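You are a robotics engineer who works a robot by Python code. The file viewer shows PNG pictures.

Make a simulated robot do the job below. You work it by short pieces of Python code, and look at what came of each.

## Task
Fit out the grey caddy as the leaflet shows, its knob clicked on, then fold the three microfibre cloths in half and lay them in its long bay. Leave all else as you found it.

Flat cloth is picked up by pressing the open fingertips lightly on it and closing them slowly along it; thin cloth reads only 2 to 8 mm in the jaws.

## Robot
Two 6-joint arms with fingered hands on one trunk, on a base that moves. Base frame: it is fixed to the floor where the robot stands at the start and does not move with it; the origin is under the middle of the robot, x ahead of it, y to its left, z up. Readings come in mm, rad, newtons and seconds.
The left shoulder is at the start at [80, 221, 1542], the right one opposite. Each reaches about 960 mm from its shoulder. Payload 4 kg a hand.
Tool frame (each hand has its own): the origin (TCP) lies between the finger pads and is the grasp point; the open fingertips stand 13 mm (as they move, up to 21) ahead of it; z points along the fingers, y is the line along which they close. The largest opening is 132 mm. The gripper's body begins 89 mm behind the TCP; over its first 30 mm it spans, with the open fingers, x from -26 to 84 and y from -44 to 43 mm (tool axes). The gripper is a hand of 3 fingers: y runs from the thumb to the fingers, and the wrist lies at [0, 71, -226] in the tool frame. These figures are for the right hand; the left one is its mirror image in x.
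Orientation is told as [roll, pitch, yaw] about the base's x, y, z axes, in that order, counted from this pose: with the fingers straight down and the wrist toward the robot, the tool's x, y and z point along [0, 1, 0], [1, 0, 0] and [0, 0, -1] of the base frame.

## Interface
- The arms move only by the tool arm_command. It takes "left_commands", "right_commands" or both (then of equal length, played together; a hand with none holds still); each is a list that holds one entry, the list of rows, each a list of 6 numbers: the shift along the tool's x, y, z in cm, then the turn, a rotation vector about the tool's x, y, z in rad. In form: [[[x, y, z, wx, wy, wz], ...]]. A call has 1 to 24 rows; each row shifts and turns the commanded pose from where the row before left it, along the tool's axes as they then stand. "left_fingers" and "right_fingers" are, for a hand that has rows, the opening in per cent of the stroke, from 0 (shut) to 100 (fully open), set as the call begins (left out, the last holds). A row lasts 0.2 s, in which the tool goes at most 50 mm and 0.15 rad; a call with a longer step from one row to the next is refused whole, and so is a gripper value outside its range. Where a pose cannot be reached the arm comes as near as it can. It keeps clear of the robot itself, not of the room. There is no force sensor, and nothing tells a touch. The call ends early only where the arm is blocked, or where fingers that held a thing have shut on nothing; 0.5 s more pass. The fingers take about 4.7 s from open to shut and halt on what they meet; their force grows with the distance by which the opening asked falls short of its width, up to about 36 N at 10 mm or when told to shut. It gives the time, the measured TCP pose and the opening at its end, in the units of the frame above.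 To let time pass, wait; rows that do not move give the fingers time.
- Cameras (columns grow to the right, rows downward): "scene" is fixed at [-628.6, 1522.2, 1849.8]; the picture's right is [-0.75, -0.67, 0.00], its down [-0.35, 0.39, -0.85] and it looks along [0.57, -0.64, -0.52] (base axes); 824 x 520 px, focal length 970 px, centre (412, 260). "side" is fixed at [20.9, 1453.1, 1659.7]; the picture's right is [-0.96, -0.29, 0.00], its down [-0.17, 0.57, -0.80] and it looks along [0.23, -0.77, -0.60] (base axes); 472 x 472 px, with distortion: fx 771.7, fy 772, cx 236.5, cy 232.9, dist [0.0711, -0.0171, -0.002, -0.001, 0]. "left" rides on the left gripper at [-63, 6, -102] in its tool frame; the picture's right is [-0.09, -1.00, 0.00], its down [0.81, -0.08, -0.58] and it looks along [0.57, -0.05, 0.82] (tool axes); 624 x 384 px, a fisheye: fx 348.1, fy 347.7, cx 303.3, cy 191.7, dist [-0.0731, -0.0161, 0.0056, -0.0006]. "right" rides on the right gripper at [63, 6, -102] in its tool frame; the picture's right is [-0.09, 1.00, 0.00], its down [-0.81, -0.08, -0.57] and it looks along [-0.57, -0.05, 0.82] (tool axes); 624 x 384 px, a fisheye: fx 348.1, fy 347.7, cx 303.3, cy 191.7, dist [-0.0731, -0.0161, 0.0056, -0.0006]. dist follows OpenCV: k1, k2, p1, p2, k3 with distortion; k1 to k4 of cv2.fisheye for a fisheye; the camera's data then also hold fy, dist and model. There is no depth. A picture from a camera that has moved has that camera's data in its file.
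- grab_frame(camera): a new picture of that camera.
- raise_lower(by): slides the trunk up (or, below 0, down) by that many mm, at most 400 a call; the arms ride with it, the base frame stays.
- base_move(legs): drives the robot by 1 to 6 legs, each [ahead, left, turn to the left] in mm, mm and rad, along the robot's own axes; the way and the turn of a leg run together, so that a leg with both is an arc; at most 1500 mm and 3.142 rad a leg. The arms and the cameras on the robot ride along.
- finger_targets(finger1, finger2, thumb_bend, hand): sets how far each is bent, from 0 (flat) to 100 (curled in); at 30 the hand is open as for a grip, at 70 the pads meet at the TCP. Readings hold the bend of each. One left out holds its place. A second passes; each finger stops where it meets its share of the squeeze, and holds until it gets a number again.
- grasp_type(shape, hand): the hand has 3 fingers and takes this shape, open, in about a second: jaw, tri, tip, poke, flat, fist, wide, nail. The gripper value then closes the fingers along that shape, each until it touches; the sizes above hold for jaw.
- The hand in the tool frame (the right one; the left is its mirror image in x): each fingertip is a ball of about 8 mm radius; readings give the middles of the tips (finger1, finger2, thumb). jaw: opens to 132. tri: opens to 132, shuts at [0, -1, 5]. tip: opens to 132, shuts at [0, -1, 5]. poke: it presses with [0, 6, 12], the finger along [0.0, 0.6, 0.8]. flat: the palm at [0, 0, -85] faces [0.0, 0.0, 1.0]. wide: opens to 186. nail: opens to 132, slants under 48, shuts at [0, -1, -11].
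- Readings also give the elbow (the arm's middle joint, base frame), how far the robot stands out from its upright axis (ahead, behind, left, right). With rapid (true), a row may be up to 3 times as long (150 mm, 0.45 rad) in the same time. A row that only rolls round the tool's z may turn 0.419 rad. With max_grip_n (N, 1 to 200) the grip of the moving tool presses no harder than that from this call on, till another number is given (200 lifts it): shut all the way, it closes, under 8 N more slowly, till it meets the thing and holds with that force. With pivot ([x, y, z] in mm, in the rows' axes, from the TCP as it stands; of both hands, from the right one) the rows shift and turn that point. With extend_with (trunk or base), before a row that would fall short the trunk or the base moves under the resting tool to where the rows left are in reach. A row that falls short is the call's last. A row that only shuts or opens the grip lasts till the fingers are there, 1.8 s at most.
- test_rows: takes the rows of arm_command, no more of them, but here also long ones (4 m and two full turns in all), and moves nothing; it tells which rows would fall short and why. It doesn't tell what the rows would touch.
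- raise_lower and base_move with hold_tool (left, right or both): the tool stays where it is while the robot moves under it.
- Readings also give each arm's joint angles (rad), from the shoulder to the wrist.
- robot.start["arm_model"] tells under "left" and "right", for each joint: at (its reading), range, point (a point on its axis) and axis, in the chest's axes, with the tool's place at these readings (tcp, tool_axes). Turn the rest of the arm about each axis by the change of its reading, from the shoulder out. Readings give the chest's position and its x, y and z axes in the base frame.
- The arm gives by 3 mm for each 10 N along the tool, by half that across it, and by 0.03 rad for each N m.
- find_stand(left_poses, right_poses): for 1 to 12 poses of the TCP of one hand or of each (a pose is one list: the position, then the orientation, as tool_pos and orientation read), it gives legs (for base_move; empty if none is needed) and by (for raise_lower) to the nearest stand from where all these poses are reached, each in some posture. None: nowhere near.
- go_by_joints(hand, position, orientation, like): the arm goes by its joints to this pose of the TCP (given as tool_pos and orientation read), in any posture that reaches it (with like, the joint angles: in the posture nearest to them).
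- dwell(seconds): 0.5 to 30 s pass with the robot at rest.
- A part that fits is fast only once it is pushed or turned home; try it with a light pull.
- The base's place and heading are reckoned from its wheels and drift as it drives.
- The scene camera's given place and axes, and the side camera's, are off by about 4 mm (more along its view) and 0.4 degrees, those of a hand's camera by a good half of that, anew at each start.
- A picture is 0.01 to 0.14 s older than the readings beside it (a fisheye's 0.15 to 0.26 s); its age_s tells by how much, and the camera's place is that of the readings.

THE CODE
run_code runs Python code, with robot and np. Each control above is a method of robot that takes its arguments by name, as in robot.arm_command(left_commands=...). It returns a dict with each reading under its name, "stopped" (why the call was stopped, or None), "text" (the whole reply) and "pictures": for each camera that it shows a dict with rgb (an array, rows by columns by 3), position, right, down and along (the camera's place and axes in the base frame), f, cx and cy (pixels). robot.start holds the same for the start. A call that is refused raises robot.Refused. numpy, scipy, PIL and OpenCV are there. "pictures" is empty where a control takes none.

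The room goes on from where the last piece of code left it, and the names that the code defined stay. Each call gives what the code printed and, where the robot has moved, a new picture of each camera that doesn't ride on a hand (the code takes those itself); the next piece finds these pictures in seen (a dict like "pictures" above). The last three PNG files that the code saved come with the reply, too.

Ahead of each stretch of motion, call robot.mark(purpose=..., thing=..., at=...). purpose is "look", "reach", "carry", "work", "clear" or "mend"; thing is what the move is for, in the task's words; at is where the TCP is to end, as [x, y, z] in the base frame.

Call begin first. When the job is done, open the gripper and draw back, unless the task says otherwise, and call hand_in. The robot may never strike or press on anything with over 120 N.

Request:
begin()

```text
The code runs in /workdir/runs/start0.
clock: 0.0
left_tool_pos: [483.3, 220.7, 955.2]
left_orientation: [0.0, -0.499, 0.0]
left_opening: 132.0
left_shape: jaw
left_bend: [30.0, 30.0, 30.0]
left_fingertips: [[-11.2, 73.7, 4.6], [12.1, 73.8, 5.1], [-0.1, -75.4, 3.9]]
left_joint angles: [0.0, -0.072, 0.0, 1.82, 0.0, -1.943, 0.0]
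left_elbow: [91.0, 221.0, 1166.0]
right_tool_pos: [621.3, -278.3, 953.3]
right_orientation: [0.0, 0.002, 0.0]
right_opening: 132.0
right_shape: jaw
right_bend: [30.0, 30.0, 30.0]
right_fingertips: [[12.5, 74.5, 5.6], [-12.5, 73.9, 4.9], [-0.3, -74.0, 4.0]]
right_joint angles: [0.094, 0.773, 0.0, 0.553, -0.066, -2.019, -0.101]
right_elbow: [368.0, -248.0, 1301.0]
trunk travel left (down, up): [-795.0, 45.0]
robot x, y, heading: [-2.2, -0.5, -0.003]
stands out: [750.0, 290.0, 290.0, 320.0]
chest position: [4.2, -0.3, 1542.3]
chest axes: [[1.0, 0.0, -0.0027], [0.0, 1.0, 0.0002], [0.0027, -0.0002, 1.0]]
at 0 s; pictures: scene, side
```

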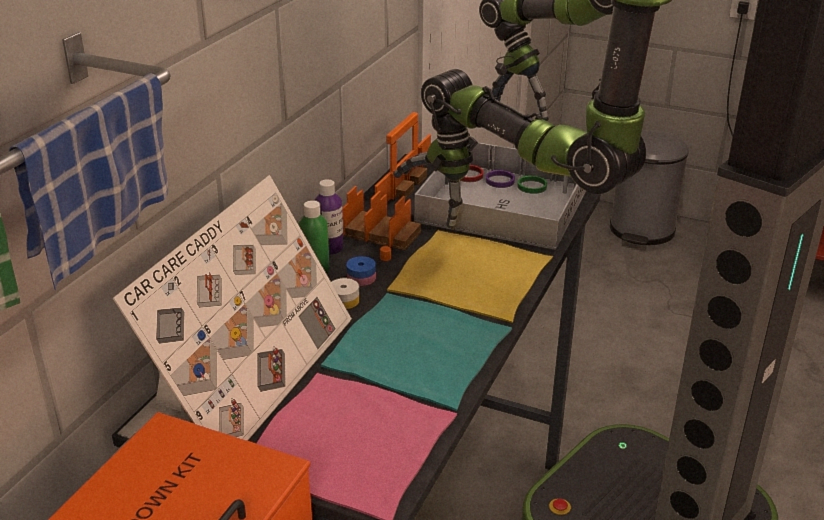

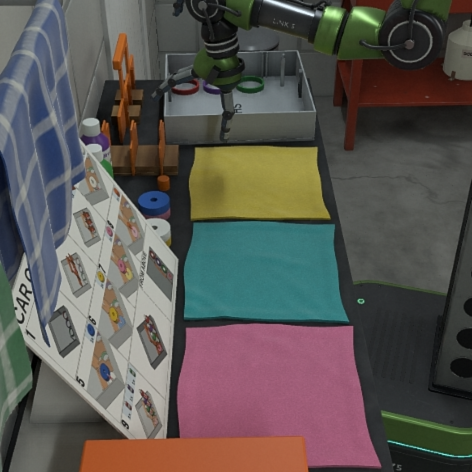

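```python
from PIL import Image
import cv2, json
print(robot.start.keys())
print(robot.start['arm_model'])
P={}
for c in ['scene','side','left','right']:
    r=robot.grab_frame(camera=c)
    p=r['pictures'][c]; P[c]=p
    print(c,{k:v for k,v in p.items() if k!='rgb'})
def save(name,rgb,scale=1,box=None):
    im=Image.fromarray(np.asarray(rgb).astype(np.uint8))
    if box: im=im.crop(box)
    im=im.resize((int(im.width*scale),int(im.height*scale)),Image.LANCZOS)
    im.save(name)
save('l.png',P['left']['rgb'],2)
save('r.png',P['right']['rgb'],2)
save('s.png',P['scene']['rgb'],4,(100,160,380,450))
```

```text
dict_keys(['stopped', 'text', 'clock', 'left_tool_pos', 'left_orientation', 'left_opening', 'left_shape', 'left_bend', 'left_fingertips', 'left_joint angles', 'left_elbow', 'right_tool_pos', 'right_orientation', 'right_opening', 'right_shape', 'right_bend', 'right_fingertips', 'right_joint angles', 'right_elbow', 'trunk travel left (down, up)', 'robot x, y, heading', 'stands out', 'chest position', 'chest axes', 'pictures', 'arm_model'])
{'left': {'at': [0.00017, -0.07226, 0.0, 1.81951, 0.0, -1.94342, 0.0], 'range': [[-1.8675, 1.8675], [-1.15192, 2.16421], [0.0, 0.0], [0.03491, 2.56563], [-2.86234, 2.86234], [-2.00713, 2.00713], [-3.00197, 3.00197]], 'point': [[75.6, 221.1, 103.9], [75.8, 221.1, 0.3], [68.0, 221.1, -111.9], [87.6, 221.0, -376.4], [202.1, 221.0, -394.2], [430.9, 221.1, -352.8], [417.5, 221.1, -421.5]], 'axis': [[-0.0027, 0.0002, 1.0], [0.0002, -1.0, 0.0002], [0.0, 0.0, 0.0], [0.0002, -1.0, 0.0002], [-0.984, -0.0002, -0.1782], [0.0002, -1.0, 0.0002], [0.1922, 0.0003, 0.9814]], 'slides': [False, False, False, False, False, False, False], 'tcp': [478.1, 221.0, -584.5], 'tool_axes': [[-0.0001, 1.0, -0.0002], [0.8753, 0.0002, 0.4836], [0.4836, -0.0001, -0.8753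]]}, 'right': {'at': [0.0939, 0.77353, 0.0, 0.5524, -0.06685, -2.01935, -0.10123], 'range': [[-1.8675, 1.8675], [-1.15192, 2.16421], [0.0, 0.0], [0.03491, 2.56563], [-2.86234, 2.86234], [-2.00713, 2.00713], [-3.00197, 3.00197]], 'point': [[75.6, -220.6, 104.0], [75.8, -220.6, 0.4], [154.3, -228.0, -79.9], [364.3, -247.7, -240.6], [461.1, -256.8, -303.7], [685.8, -277.9, -359.5], [641.1, -278.0, -413.3]], 'axis': [[0.0027, -0.0002, -1.0], [-0.0937, -0.9956, -0.0001], [0.0, 0.0, 0.0], [-0.0937, -0.9956, -0.0001], [0.9665, -0.0909, -0.2398], [-0.0775, -0.9949, 0.0648], [-0.6395, -0.0002, -0.7688]], 'slides': [False, False, False, False, False, False, False], 'tcp': [616.1, -278.0, -585.4], 'tool_axes': [[-0.0001, 1.0, -0.0002], [1.0, 0.0001, 0.0043], [0.0043, -0.0002, -1.0]]}}
scene {'position': array([-628.6, 1522.2, 1849.8]), 'right': array([-0.7455, -0.6665,  0.    ]), 'down': array([-0.3457,  0.3866, -0.855 ]), 'along': array([ 0.5699, -0.6374, -0.5186]), 'f': 970.3, 'cx': 412.0, 'cy': 260.0, 'age_s': 0.046}
side {'position': array([  20.9, 1453.1, 1659.7]), 'right': array([-0.958 , -0.2867,  0.    ]), 'down': array([-0.1713,  0.5723, -0.802 ]), 'along': array([ 0.23  , -0.7683, -0.5974]), 'f': 771.7, 'cx': 236.5, 'cy': 232.9, 'fy': 772.0, 'dist': array([ 0.0711, -0.0171, -0.002 , -0.001 ,  0.    ]), 'model': 'radial', 'age_s': 0.046}
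left {'position': array([ 439.9,  158.2, 1047.1]), 'right': array([-0.8739, -0.0931, -0.477 ]), 'down': array([-0.3425,  0.8145,  0.4685]), 'along': array([ 0.3448,  0.5728, -0.7437]), 'f': 348.1, 'cx': 303.3, 'cy': 191.7, 'fy': 347.7, 'dist': array([-0.0731, -0.0161,  0.0056, -0.0006]), 'model': 'fisheye', 'age_s': 0.231}
right {'position': array([ 627.4, -215.5, 1055.7]), 'right': array([ 9.957e-01, -9.230e-02, -7.000e-04]), 'down': array([-0.075 , -0.8145,  0.5753]), 'along': array([-0.0537, -0.5728, -0.818 ]), 'f': 348.1, 'cx': 303.3, 'cy': 191.7, 'fy': 347.7, 'dist': array([-0.0731, -0.0161,  0.0056, -0.0006]), 'model': 'fisheye', 'age_s': 0.168}
at 0 s; pictures: l.png, r.png, s.png
```

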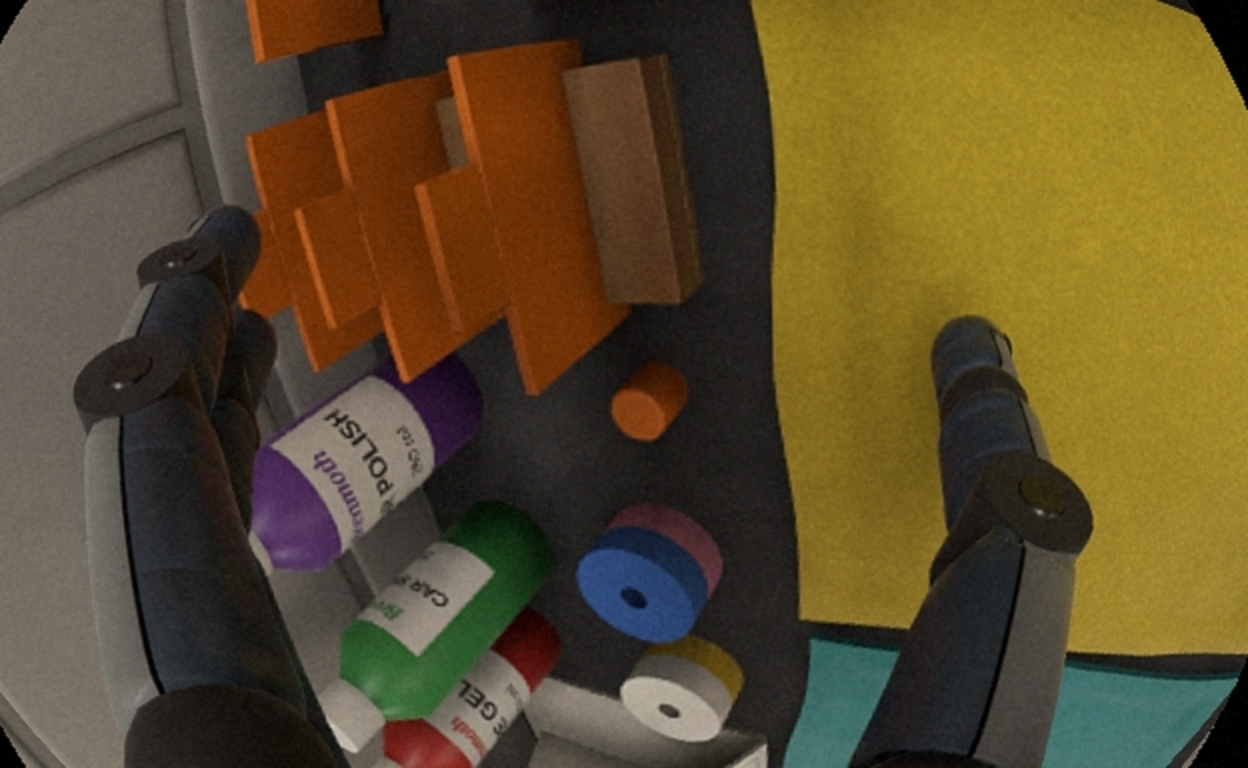

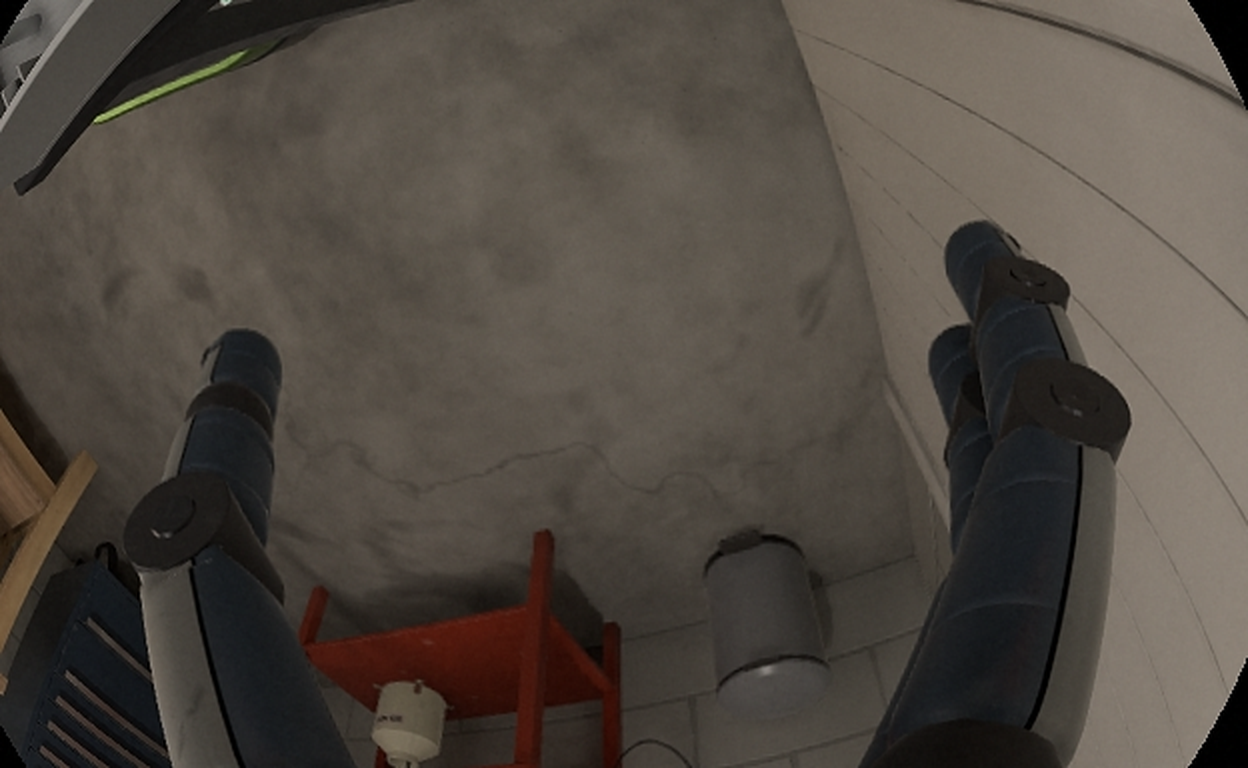

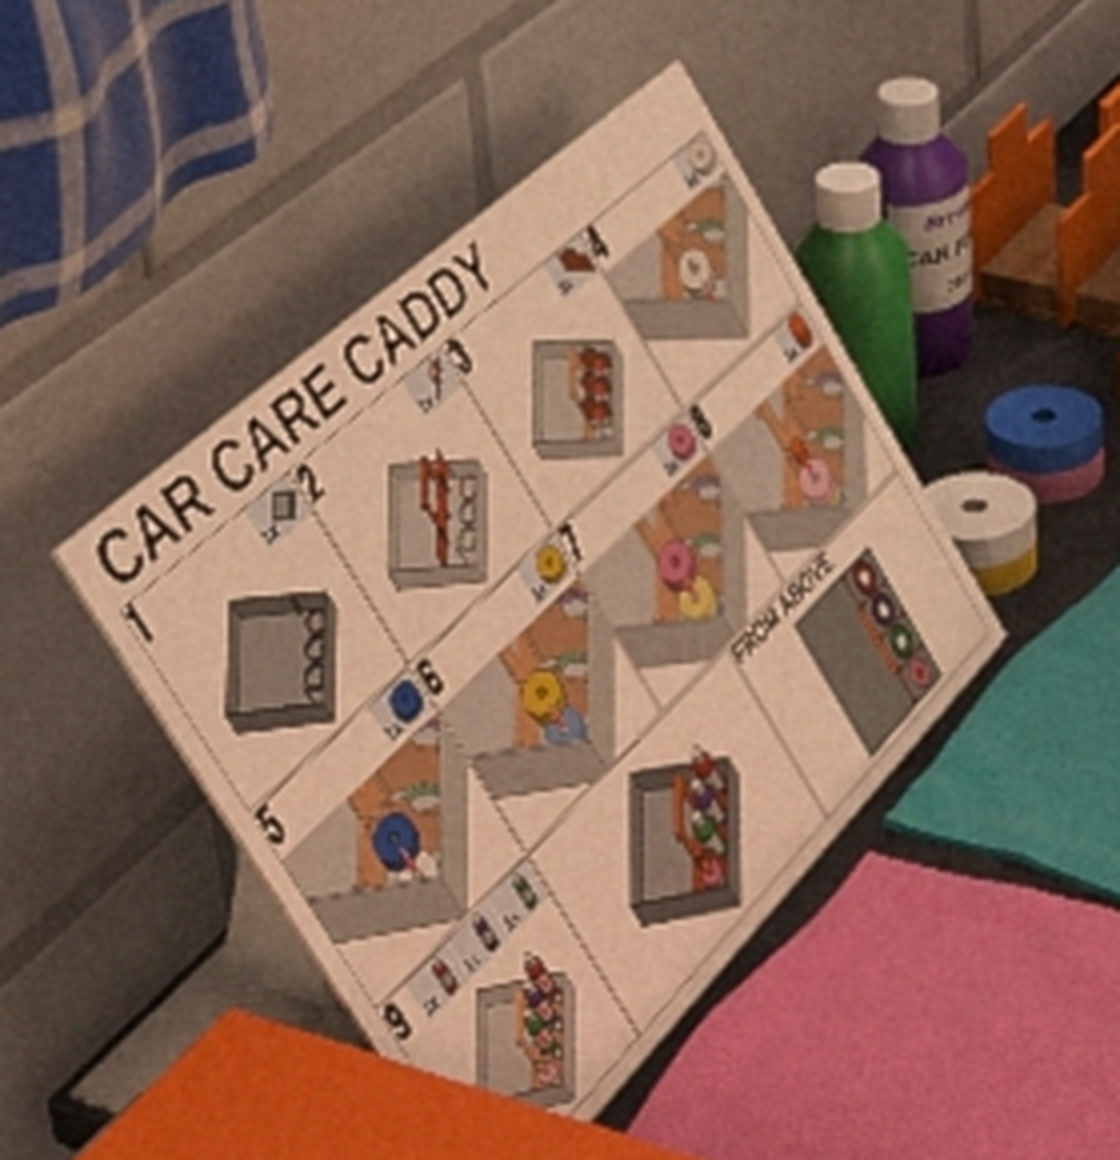

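```python
from scipy.spatial.transform import Rotation as Rot
def grab(c,n=1):
    acc=None
    for i in range(n):
        p=robot.grab_frame(camera=c)['pictures'][c]
        a=np.asarray(p['rgb']).astype(np.float32)
        acc=a if acc is None else acc+a
    p=dict(p); p['rgb']=acc/n
    return p
def KD(p):
    K=np.array([[p['f'],0,p['cx']],[0,p.get('fy',p['f']),p['cy']],[0,0,1.]])
    return K,np.array(p.get('dist',np.zeros(5)),float)
def camR(p):
    M=np.array([p['right'],p['down'],p['along']],float)
    u,s,vt=np.linalg.svd(M); return u@vt
def ray(p,u,v):
    K,D=KD(p); pt=np.array([[[u,v]]],float)
    if p.get('model')=='fisheye':
        x=(u-K[0,2])/K[0,0]; y=(v-K[1,2])/K[1,1]; td=np.hypot(x,y); t=td
        for i in range(30):
            t-= (t*(1+D[0]*t**2+D[1]*t**4+D[2]*t**6+D[3]*t**8)-td)/(1+3*D[0]*t**2+5*D[1]*t**4+7*D[2]*t**6+9*D[3]*t**8)
        d=np.array([np.sin(t)*x/max(td,1e-9),np.sin(t)*y/max(td,1e-9),np.cos(t)])
    else:
        n=cv2.undistortPoints(pt,K,D)[0,0]; d=np.array([n[0],n[1],1.]); d/=np.linalg.norm(d)
    return camR(p).T@d
def proj(p,X):
    X=np.asarray(X,float); sh=X.shape; X=X.reshape(-1,3)
    c=(X-np.array(p['position']))@camR(p).T
    K,D=KD(p)
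    if p.get('model')=='fisheye':
        r=np.hypot(c[:,0],c[:,1]); t=np.arctan2(r,c[:,2])
        td=t*(1+D[0]*t**2+D[1]*t**4+D[2]*t**6+D[3]*t**8)
        x=td*c[:,0]/np.maximum(r,1e-9); y=td*c[:,1]/np.maximum(r,1e-9)
    else:
        x=c[:,0]/c[:,2]; y=c[:,1]/c[:,2]; r2=x*x+y*y
        k=1+D[0]*r2+D[1]*r2**2+D[4]*r2**3
        x,y=x*k+2*D[2]*x*y+D[3]*(r2+2*x*x), y*k+D[2]*(r2+2*y*y)+2*D[3]*x*y
    return np.stack([K[0,0]*x+K[0,2],K[1,1]*y+K[1,2]],-1).reshape(sh[:-1]+(2,))
def onz(p,u,v,z):
    d=ray(p,u,v); o=np.array(p['position']); return o+d*(z-o[2])/d[2]
def onplane(p,u,v,p0,n):
    d=ray(p,u,v); o=np.array(p['position']); return o+d*((np.array(p0)-o)@n)/(d@n)
def tri(*obs):
    A=np.zeros((3,3)); b=np.zeros(3); L=[]
    for p,u,v in obs:
        d=ray(p,u,v); o=np.array(p['position']); M=np.eye(3)-np.outer(d,d); A+=M; b+=M@o; L.append((M,o))
    X=np.linalg.solve(A,b)
    return X.round(1),[round(float(np.linalg.norm(M@(X-o))),1) for M,o in L]
def save(name,rgb,scale=1,box=None,gain=1.0,gam=1.0):
    a=np.clip(255*(np.clip(np.asarray(rgb,float)*gain,0,255)/255)**gam,0,255)
    im=Image.fromarray(a.round().astype(np.uint8))
    if box: im=im.crop(box)
    im=im.resize((int(im.width*scale),int(im.height*scale)),Image.BICUBIC)
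    im.save(name)
from PIL import ImageDraw
def savegrid(name,rgb,scale,box,step=20,gain=1.0,gam=1.0,pts=None,lines=None):
    a=np.clip(255*(np.clip(np.asarray(rgb,float)*gain,0,255)/255)**gam,0,255)
    im=Image.fromarray(a.round().astype(np.uint8)).crop(box)
    im=im.resize((int(im.width*scale),int(im.height*scale)),Image.BICUBIC)
    d=ImageDraw.Draw(im)
    T=lambda u,v:((u-box[0]+.5)*scale,(v-box[1]+.5)*scale)
    for u in range((box[0]//step+1)*step,box[2],step):
        x=T(u,0)[0]; d.line([x,0,x,8],fill=(0,255,255)); d.text((x+2,8),str(u),fill=(0,255,255))
    for v in range((box[1]//step+1)*step,box[3],step):
        y=T(0,v)[1]; d.line([0,y,8,y],fill=(0,255,255)); d.text((10,y-5),str(v),fill=(0,255,255))
    if pts is not None:
        for u,v in pts:
            x,y=T(u,v); d.line([x-4,y,x+4,y],fill=(0,255,0)); d.line([x,y-4,x,y+4],fill=(0,255,0))
    if lines is not None:
        for L in lines:
            d.line([T(u,v) for u,v in L],fill=(0,255,0))
    im.save(name)
S0=grab('scene',12); D0=grab('side',12); L0=grab('left',8); R0=grab('right',4)
savegrid('a.png',S0['rgb'],5,(330,90,610,290),gam=0.8)
savegrid('b.png',D0['rgb'],5,(70,20,330,260),gam=0.8)
# leaflet rectified
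src=np.float32([[113,298],[270,175],[352,318],[215,460]])
H=cv2.getPerspectiveTransform(np.float32([[113,298],[270,175],[352,318],[193.5,425]]),np.float32([[0,0],[1400,0],[1400,1000],[0,720]]))
w=cv2.warpPerspective(S0['rgb'],H,(1400,1050),flags=cv2.INTER_CUBIC)
save('c.png',w,1,gain=1.2)
```

```text
at 0 s; pictures: a.png, b.png, c.png
```

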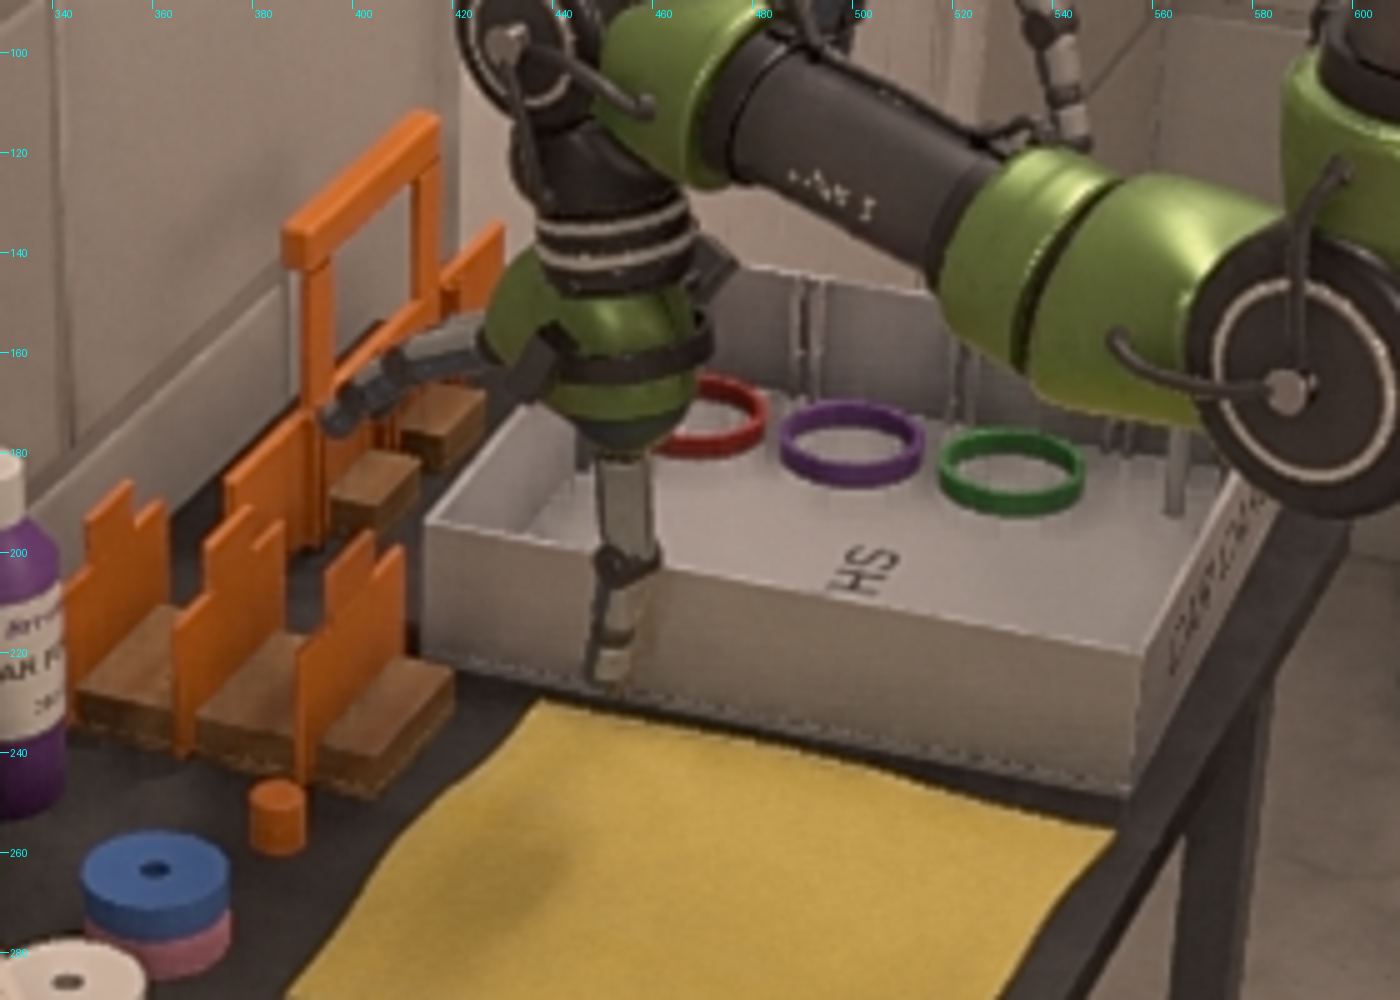

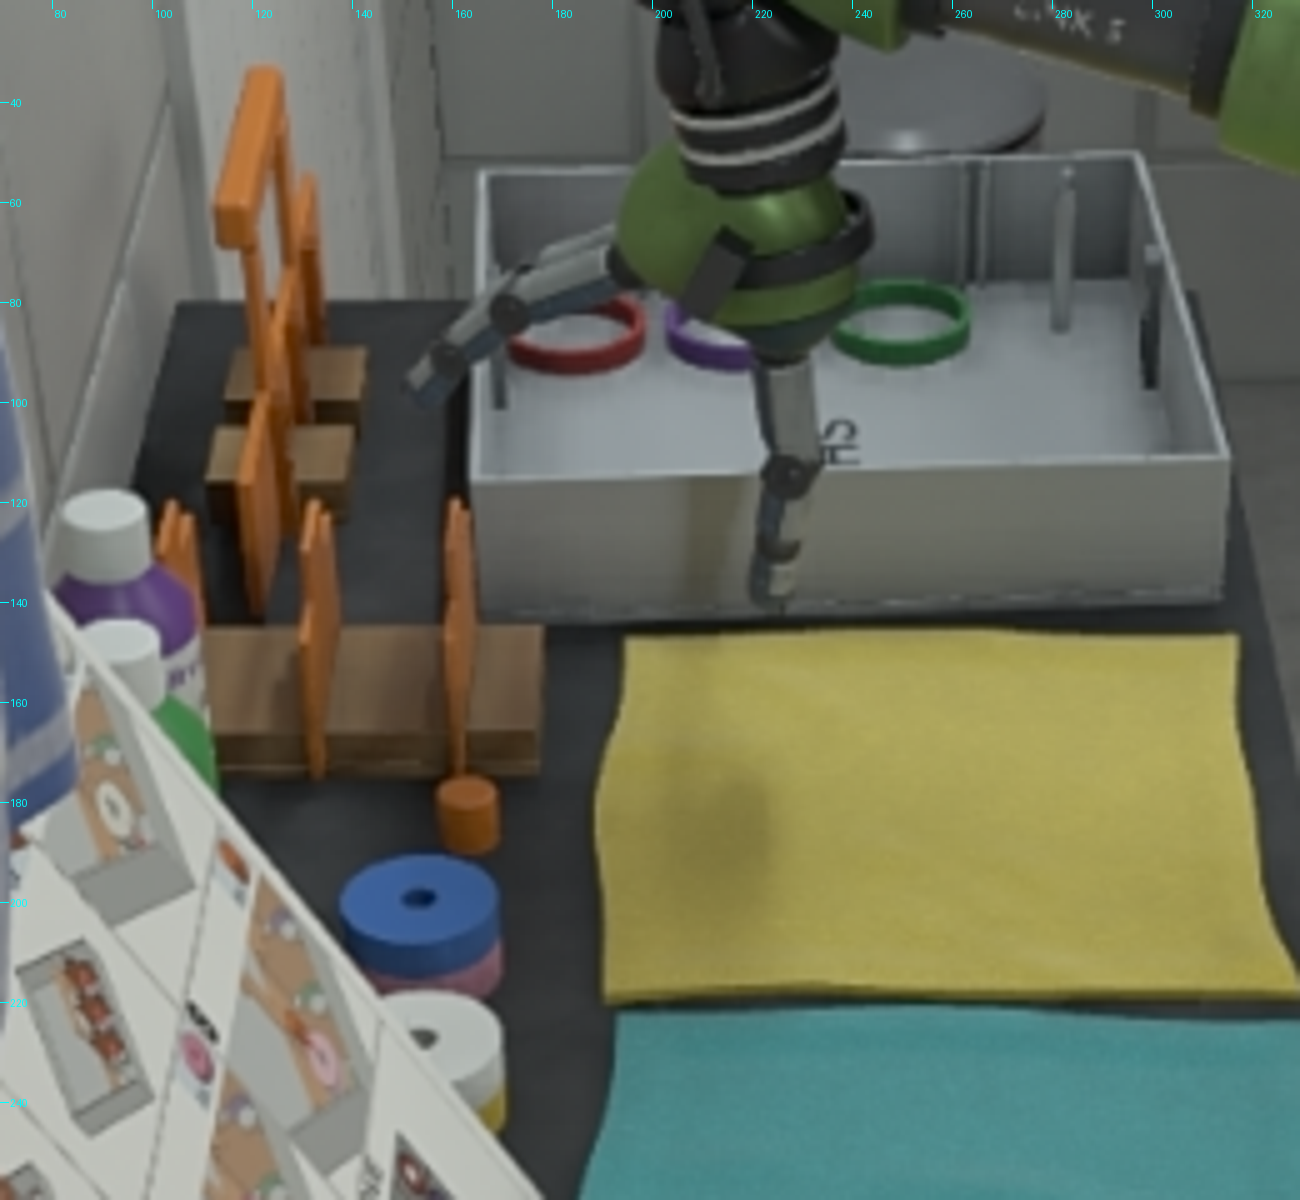

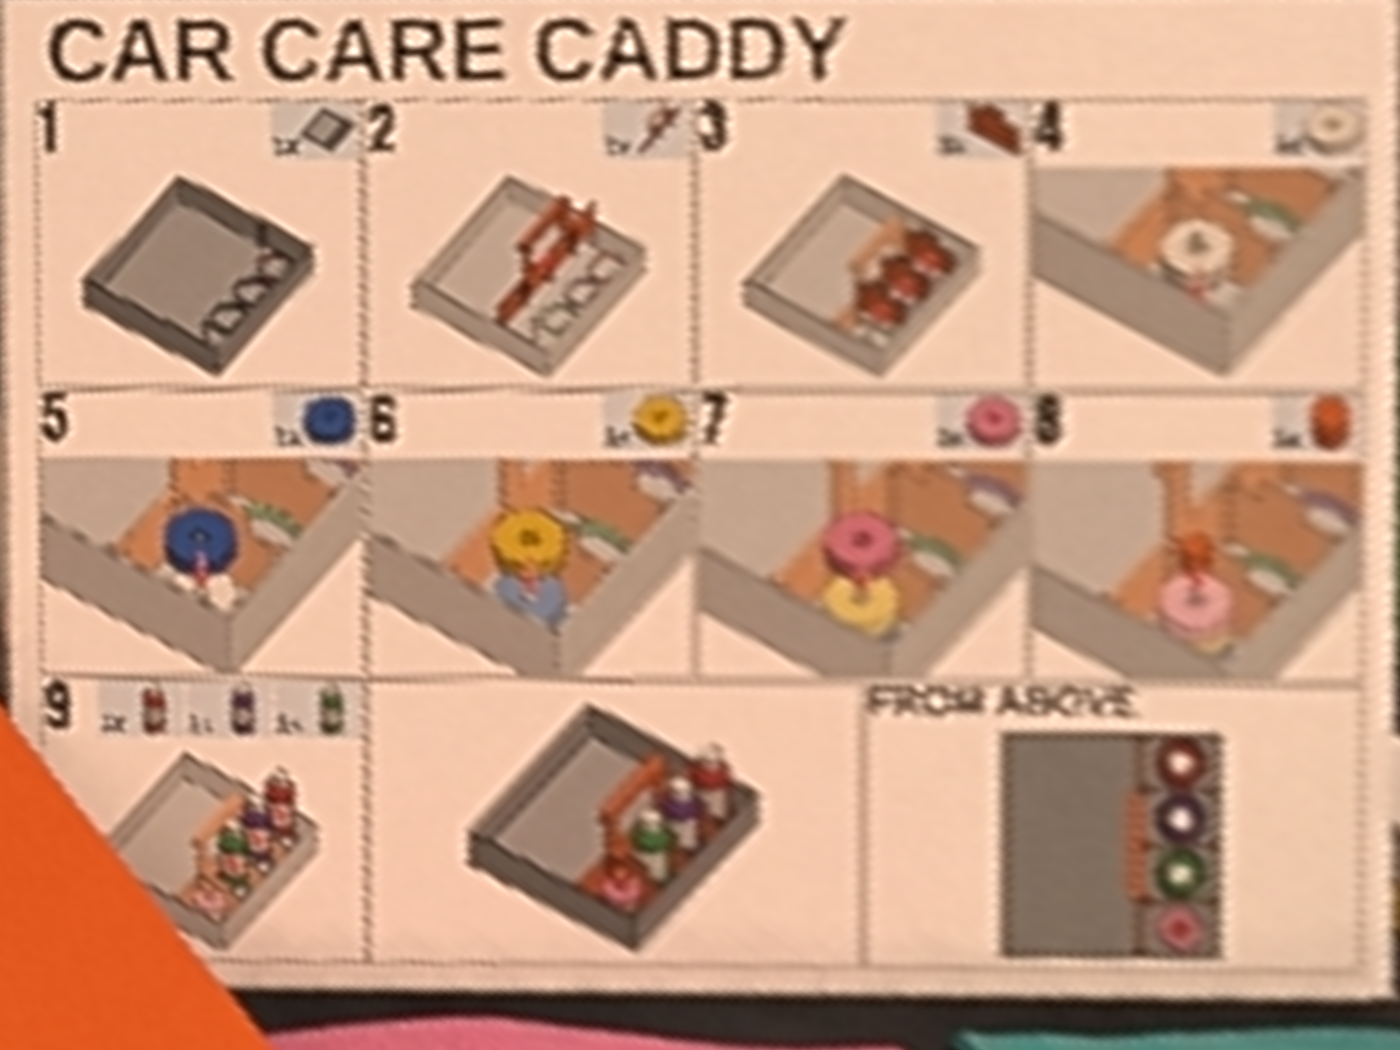

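```python
sa=lambda x,y:(S0,330+x/5-.5,90+y/5-.5)
sb=lambda x,y:(D0,70+x/5-.5,20+y/5-.5)
sl=lambda x,y:(L0,x/2-.5,y/2-.5)
print('caddy top NL',tri(sa(425,520),sb(472,480)))
print('caddy top NR',tri(sa(1143,655),sb(1230,457)))
print('caddy bot NR',tri(sa(1132,797),sb(1222,600)))
print('yellow corner far L',tri(sa(543,701),sb(626,636)))
print('yellow corner far R',tri(sa(1117,831),sb(1239,634)))
print('knob top',tri(sa(277,797),sb(468,794),sl(638,408)))
print('blue hole',tri(sa(155,869),sb(419,899),sl(634,597)))
print('white hole',tri(sa(67,982),sb(422,1038),sl(669,711)))
print('green ring',tri(sa(1011,463),sb(901,311)))
print('spindle base',tri(sa(1174,513),sb(1061,329)))
print('block corner top',tri(sa(378,757),sb(540,733),sl(682,303)))
print('block corner top2',tri(sa(455,668),sb(544,627),sl(645,57)))
print('div1 low corner',tri(sa(298,655),sb(457,600),sl(530,392)))
print('handle near top',tri(sa(293,228),sb(232,205)))
print('handle far top',tri(sa(428,113),sb(265,68)))
savegrid('a.png',L0['rgb'],3,(100,0,420,384),gam=0.7)
savegrid('b.png',S0['rgb'],8,(290,100,440,320),gam=0.8,step=10)
savegrid('c.png',D0['rgb'],8,(70,20,200,200),gam=0.8,step=10)
```

```text
caddy top NL (array([541.8, 205.2, 941.2]), [1.3, 1.3])
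caddy top NR (array([263.7,  96.7, 937.3]), [2.4, 2.4])
caddy bot NR (array([263. ,  96.5, 873.1]), [2.3, 2.3])
yellow corner far L (array([483.1, 198.3, 876.6]), [2.1, 2.1])
yellow corner far R (array([249.9, 126.1, 875.9]), [2.3, 2.3])
knob top (array([515.3, 309.3, 863.7]), [9.8, 6.8, 4.4])
blue hole (array([499.3, 396.3, 875.5]), [8.7, 6.1, 4.3])
white hole (array([467.3, 475.6, 875.7]), [8.7, 6.6, 4.0])
green ring (array([447.1, -74.8, 895.5]), [2.6, 2.6])
spindle base (array([ 380.6, -104.8,  882.1]), [2.6, 2.6])
block corner top (array([504.1, 261.7, 865.8]), [9.7, 6.9, 3.9])
block corner top2 (array([527.5, 187.5, 867.6]), [10.0, 5.3, 5.5])
div1 low corner (array([528.8, 277. , 917.8]), [14.1, 13.1, 6.4])
handle near top (array([ 651.9,  164.8, 1023.7]), [0.6, 0.6])
handle far top (array([ 695.8,   30.6, 1021.3]), [0.6, 0.6])
at 0 s; pictures: a.png, b.png, c.png
```

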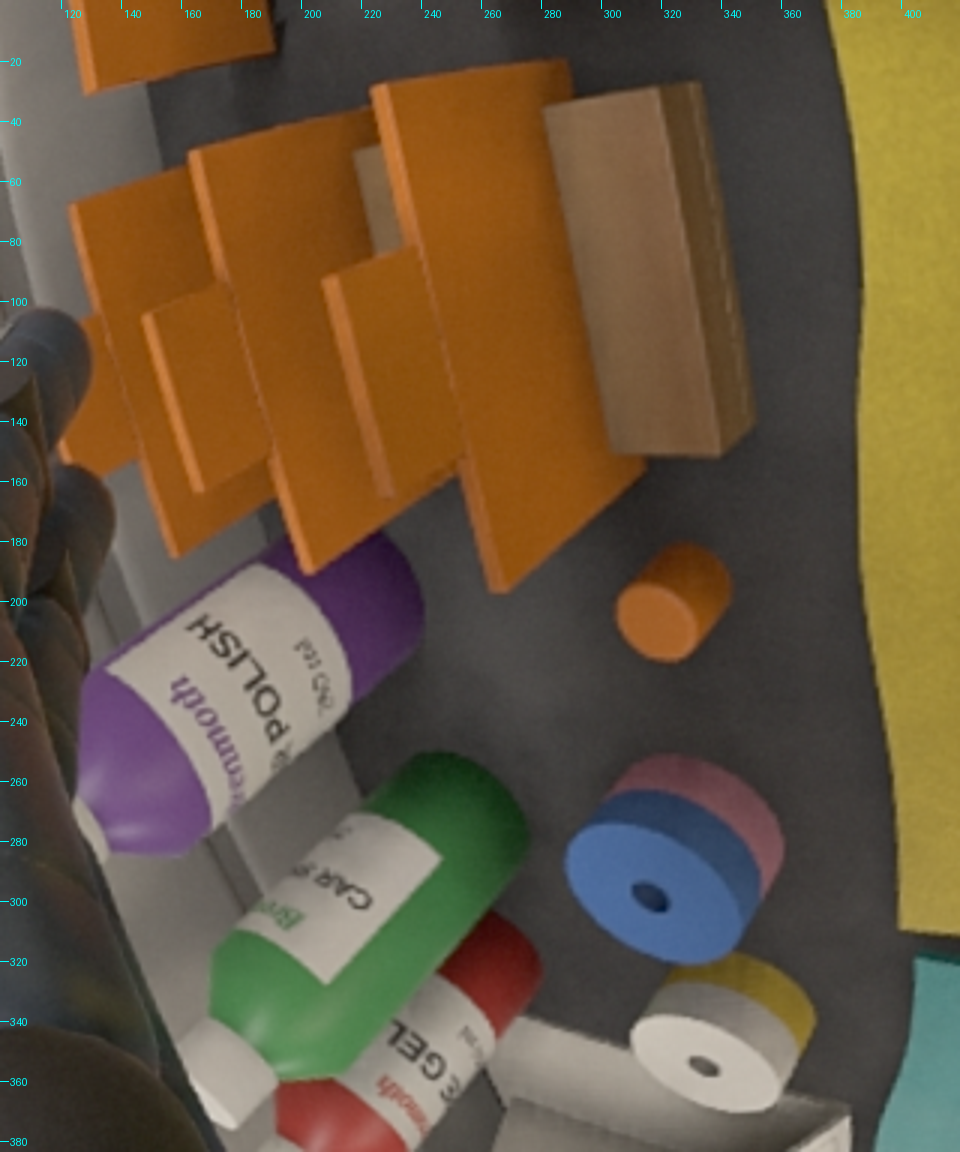

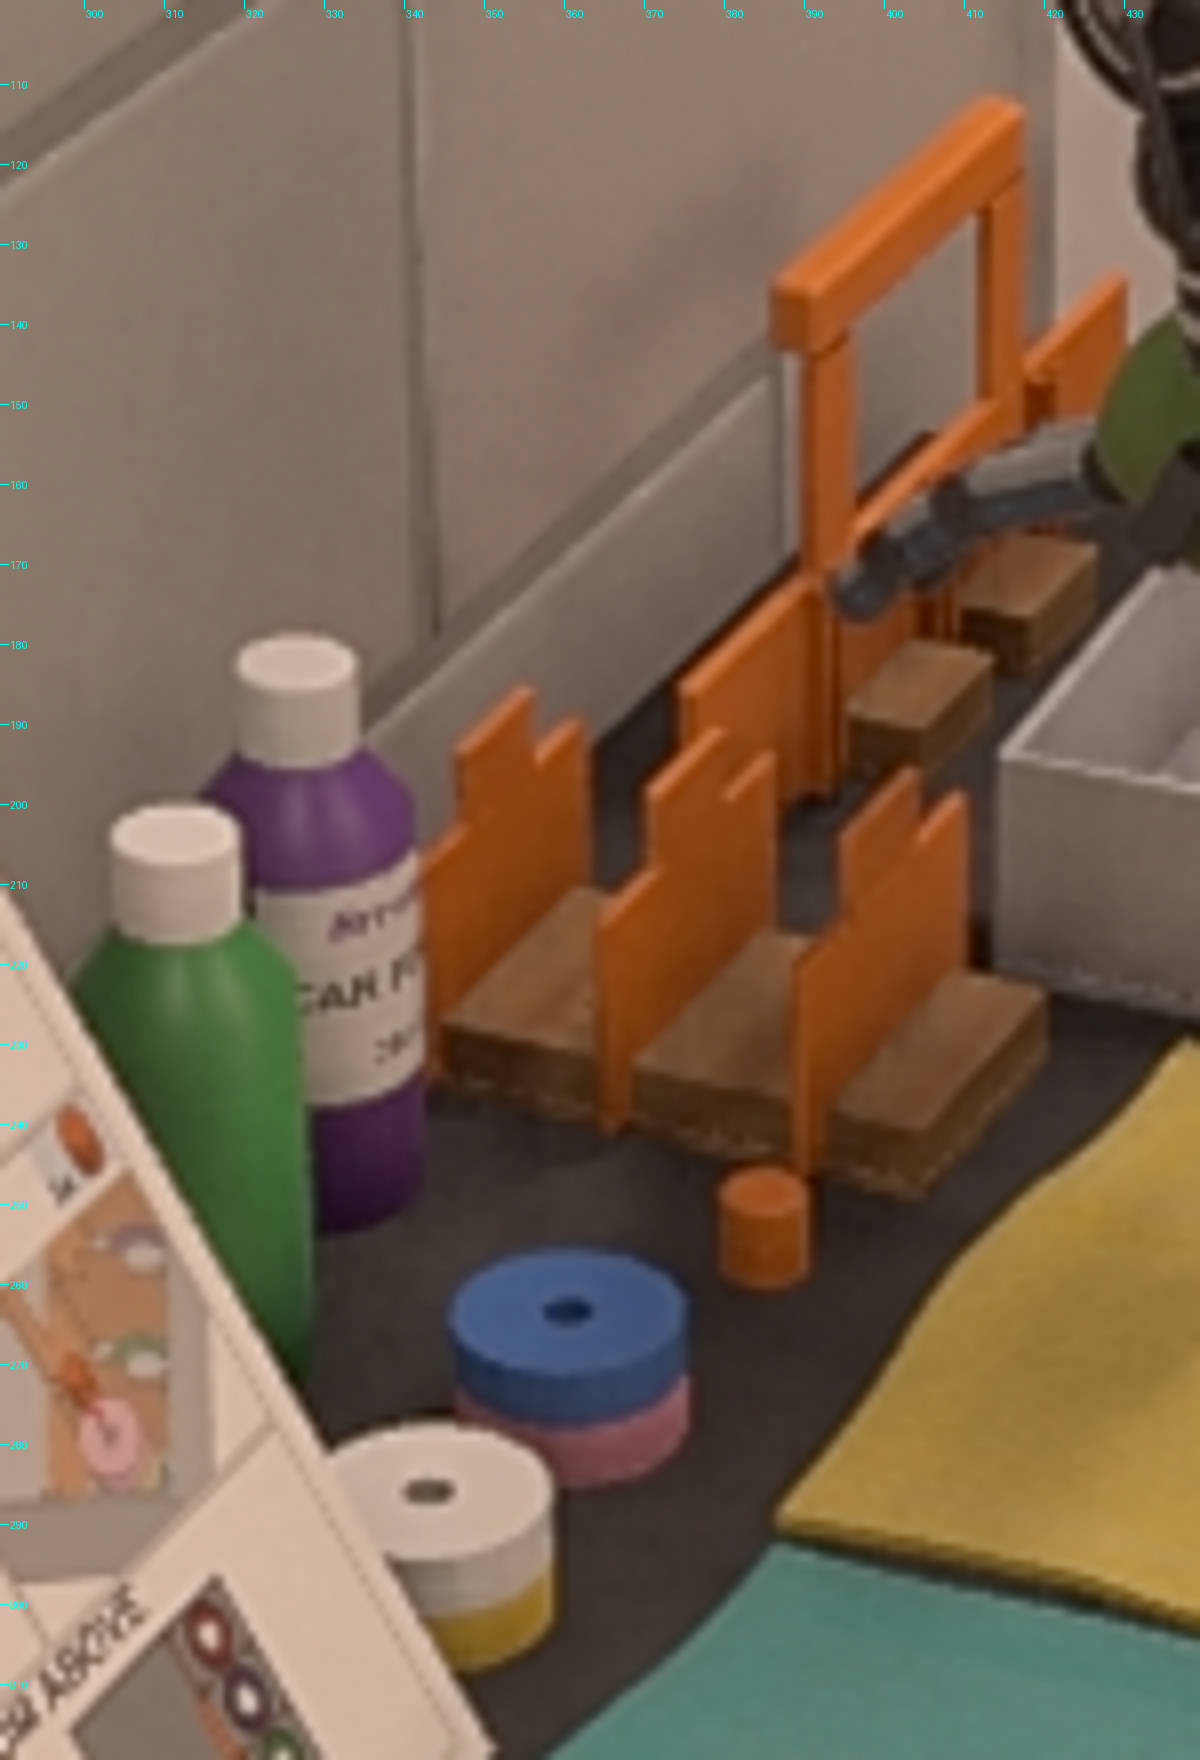

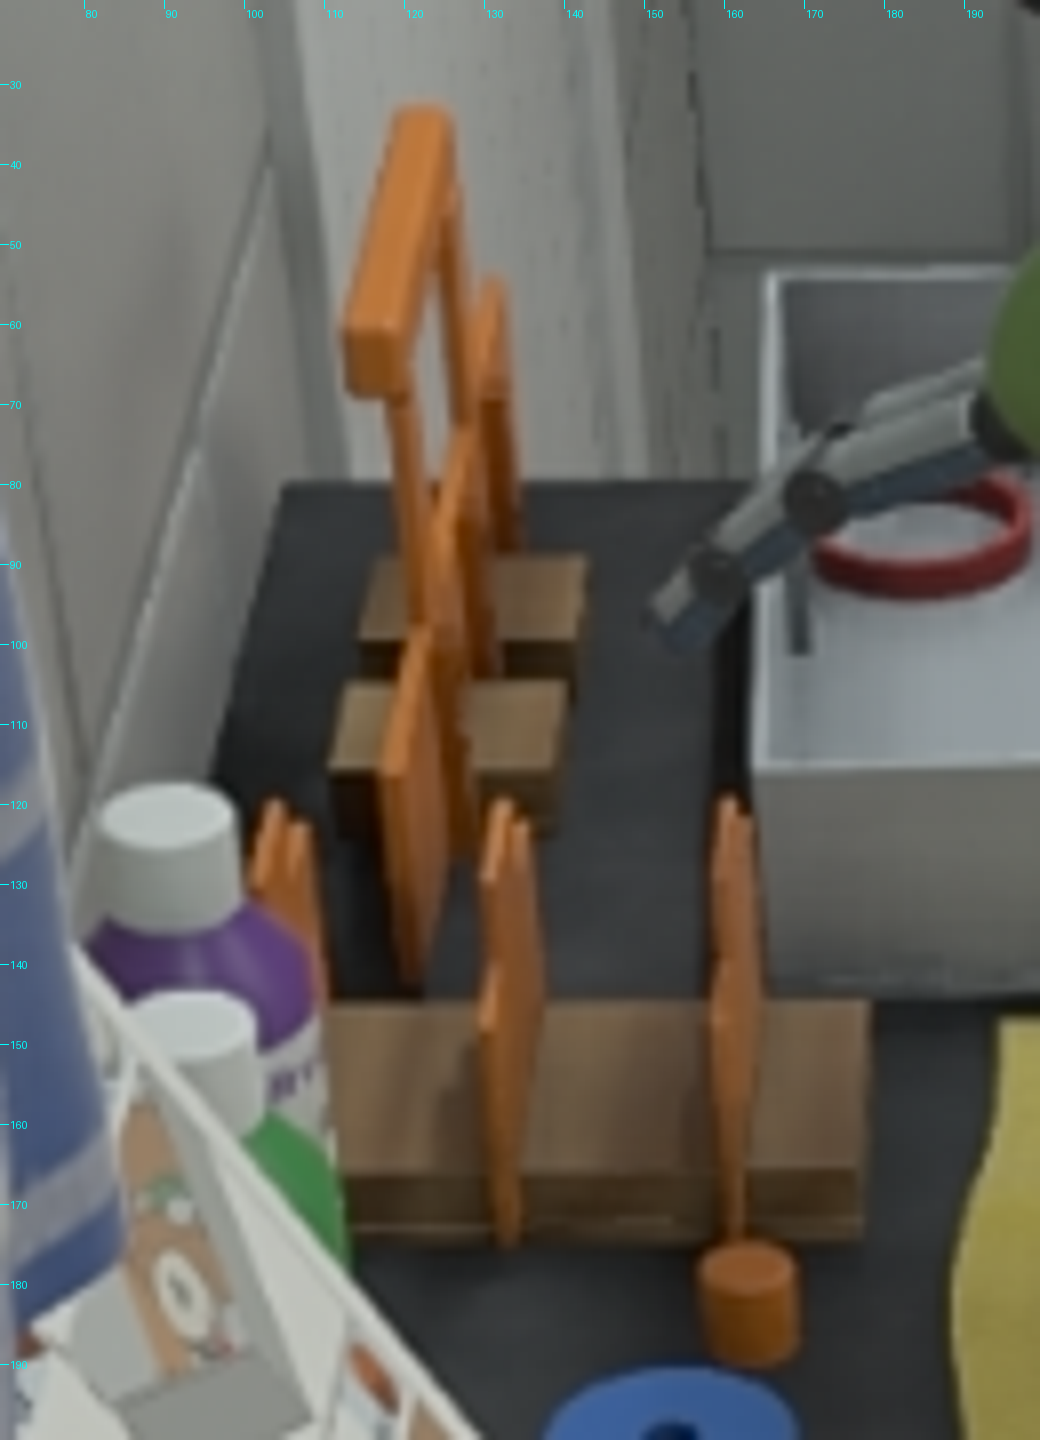

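```python
R_home=np.array([[0,1,0],[1,0,0],[0,0,-1.]]).T
def Rof(o): return Rot.from_euler('xyz',o).as_matrix()@R_home
def oof(R): return Rot.from_matrix(R@R_home.T).as_euler('xyz')
st=robot.start
def pose(r,h): return np.array(r[h+'_tool_pos'],float),Rof(r[h+'_orientation'])
print(pose(st,'left')[1].round(3))
tips={}
for h in ['left','right']:
    p,R=pose(st,h); tips[h]=np.array([p+R@np.array(t) for t in st[h+'_fingertips']])
    print(tips[h].round(1))
    cam=L0 if h=='left' else R0
    print('cam in tool',R.T@(cam['position']-p),(camR(cam)@R).round(4))
allt=np.vstack([tips['left'],tips['right']])
savegrid('a.png',S0['rgb'],6,(380,80,570,240),gam=0.7,pts=proj(S0,allt),step=10)
savegrid('b.png',D0['rgb'],8,(130,50,260,160),gam=0.7,pts=proj(D0,allt),step=10)
savegrid('c.png',np.hstack([L0['rgb'][80:220,60:180],L0['rgb'][120:260,430:550],R0['rgb'][130:270,60:180],R0['rgb'][90:230,430:550]]),3,(0,0,480,140),gam=0.6,
  pts=list(proj(L0,tips['left'][:2])-[60,80])+list(proj(L0,tips['left'][2:])-[430-120,120])+list(proj(R0,tips['right'][2:])-[60-240,130])+list(proj(R0,tips['right'][:2])-[430-360,90]))
```

```text
[[ 0.     0.878  0.479]
 [ 1.     0.     0.   ]
 [ 0.     0.479 -0.878]]
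[[550.2 209.5 986.4]
 [550.5 232.8 986. ]
 [419.  220.6 915.7]]
cam in tool [ -62.5           5.87066394 -101.46282721] [[-9.310e-02 -9.957e-01  6.000e-04]
 [ 8.144e-01 -7.650e-02 -5.752e-01]
 [ 5.728e-01 -5.310e-02  8.180e-01]]
[[ 695.8 -265.8  947.6]
 [ 695.2 -290.8  948.3]
 [ 547.3 -278.6  949.4]]
cam in tool [  62.8           5.89518794 -102.41199519] [[-0.0923  0.9957 -0.0013]
 [-0.8145 -0.0762 -0.5751]
 [-0.5728 -0.052   0.8181]]
at 0 s; pictures: a.png, b.png, c.png
```

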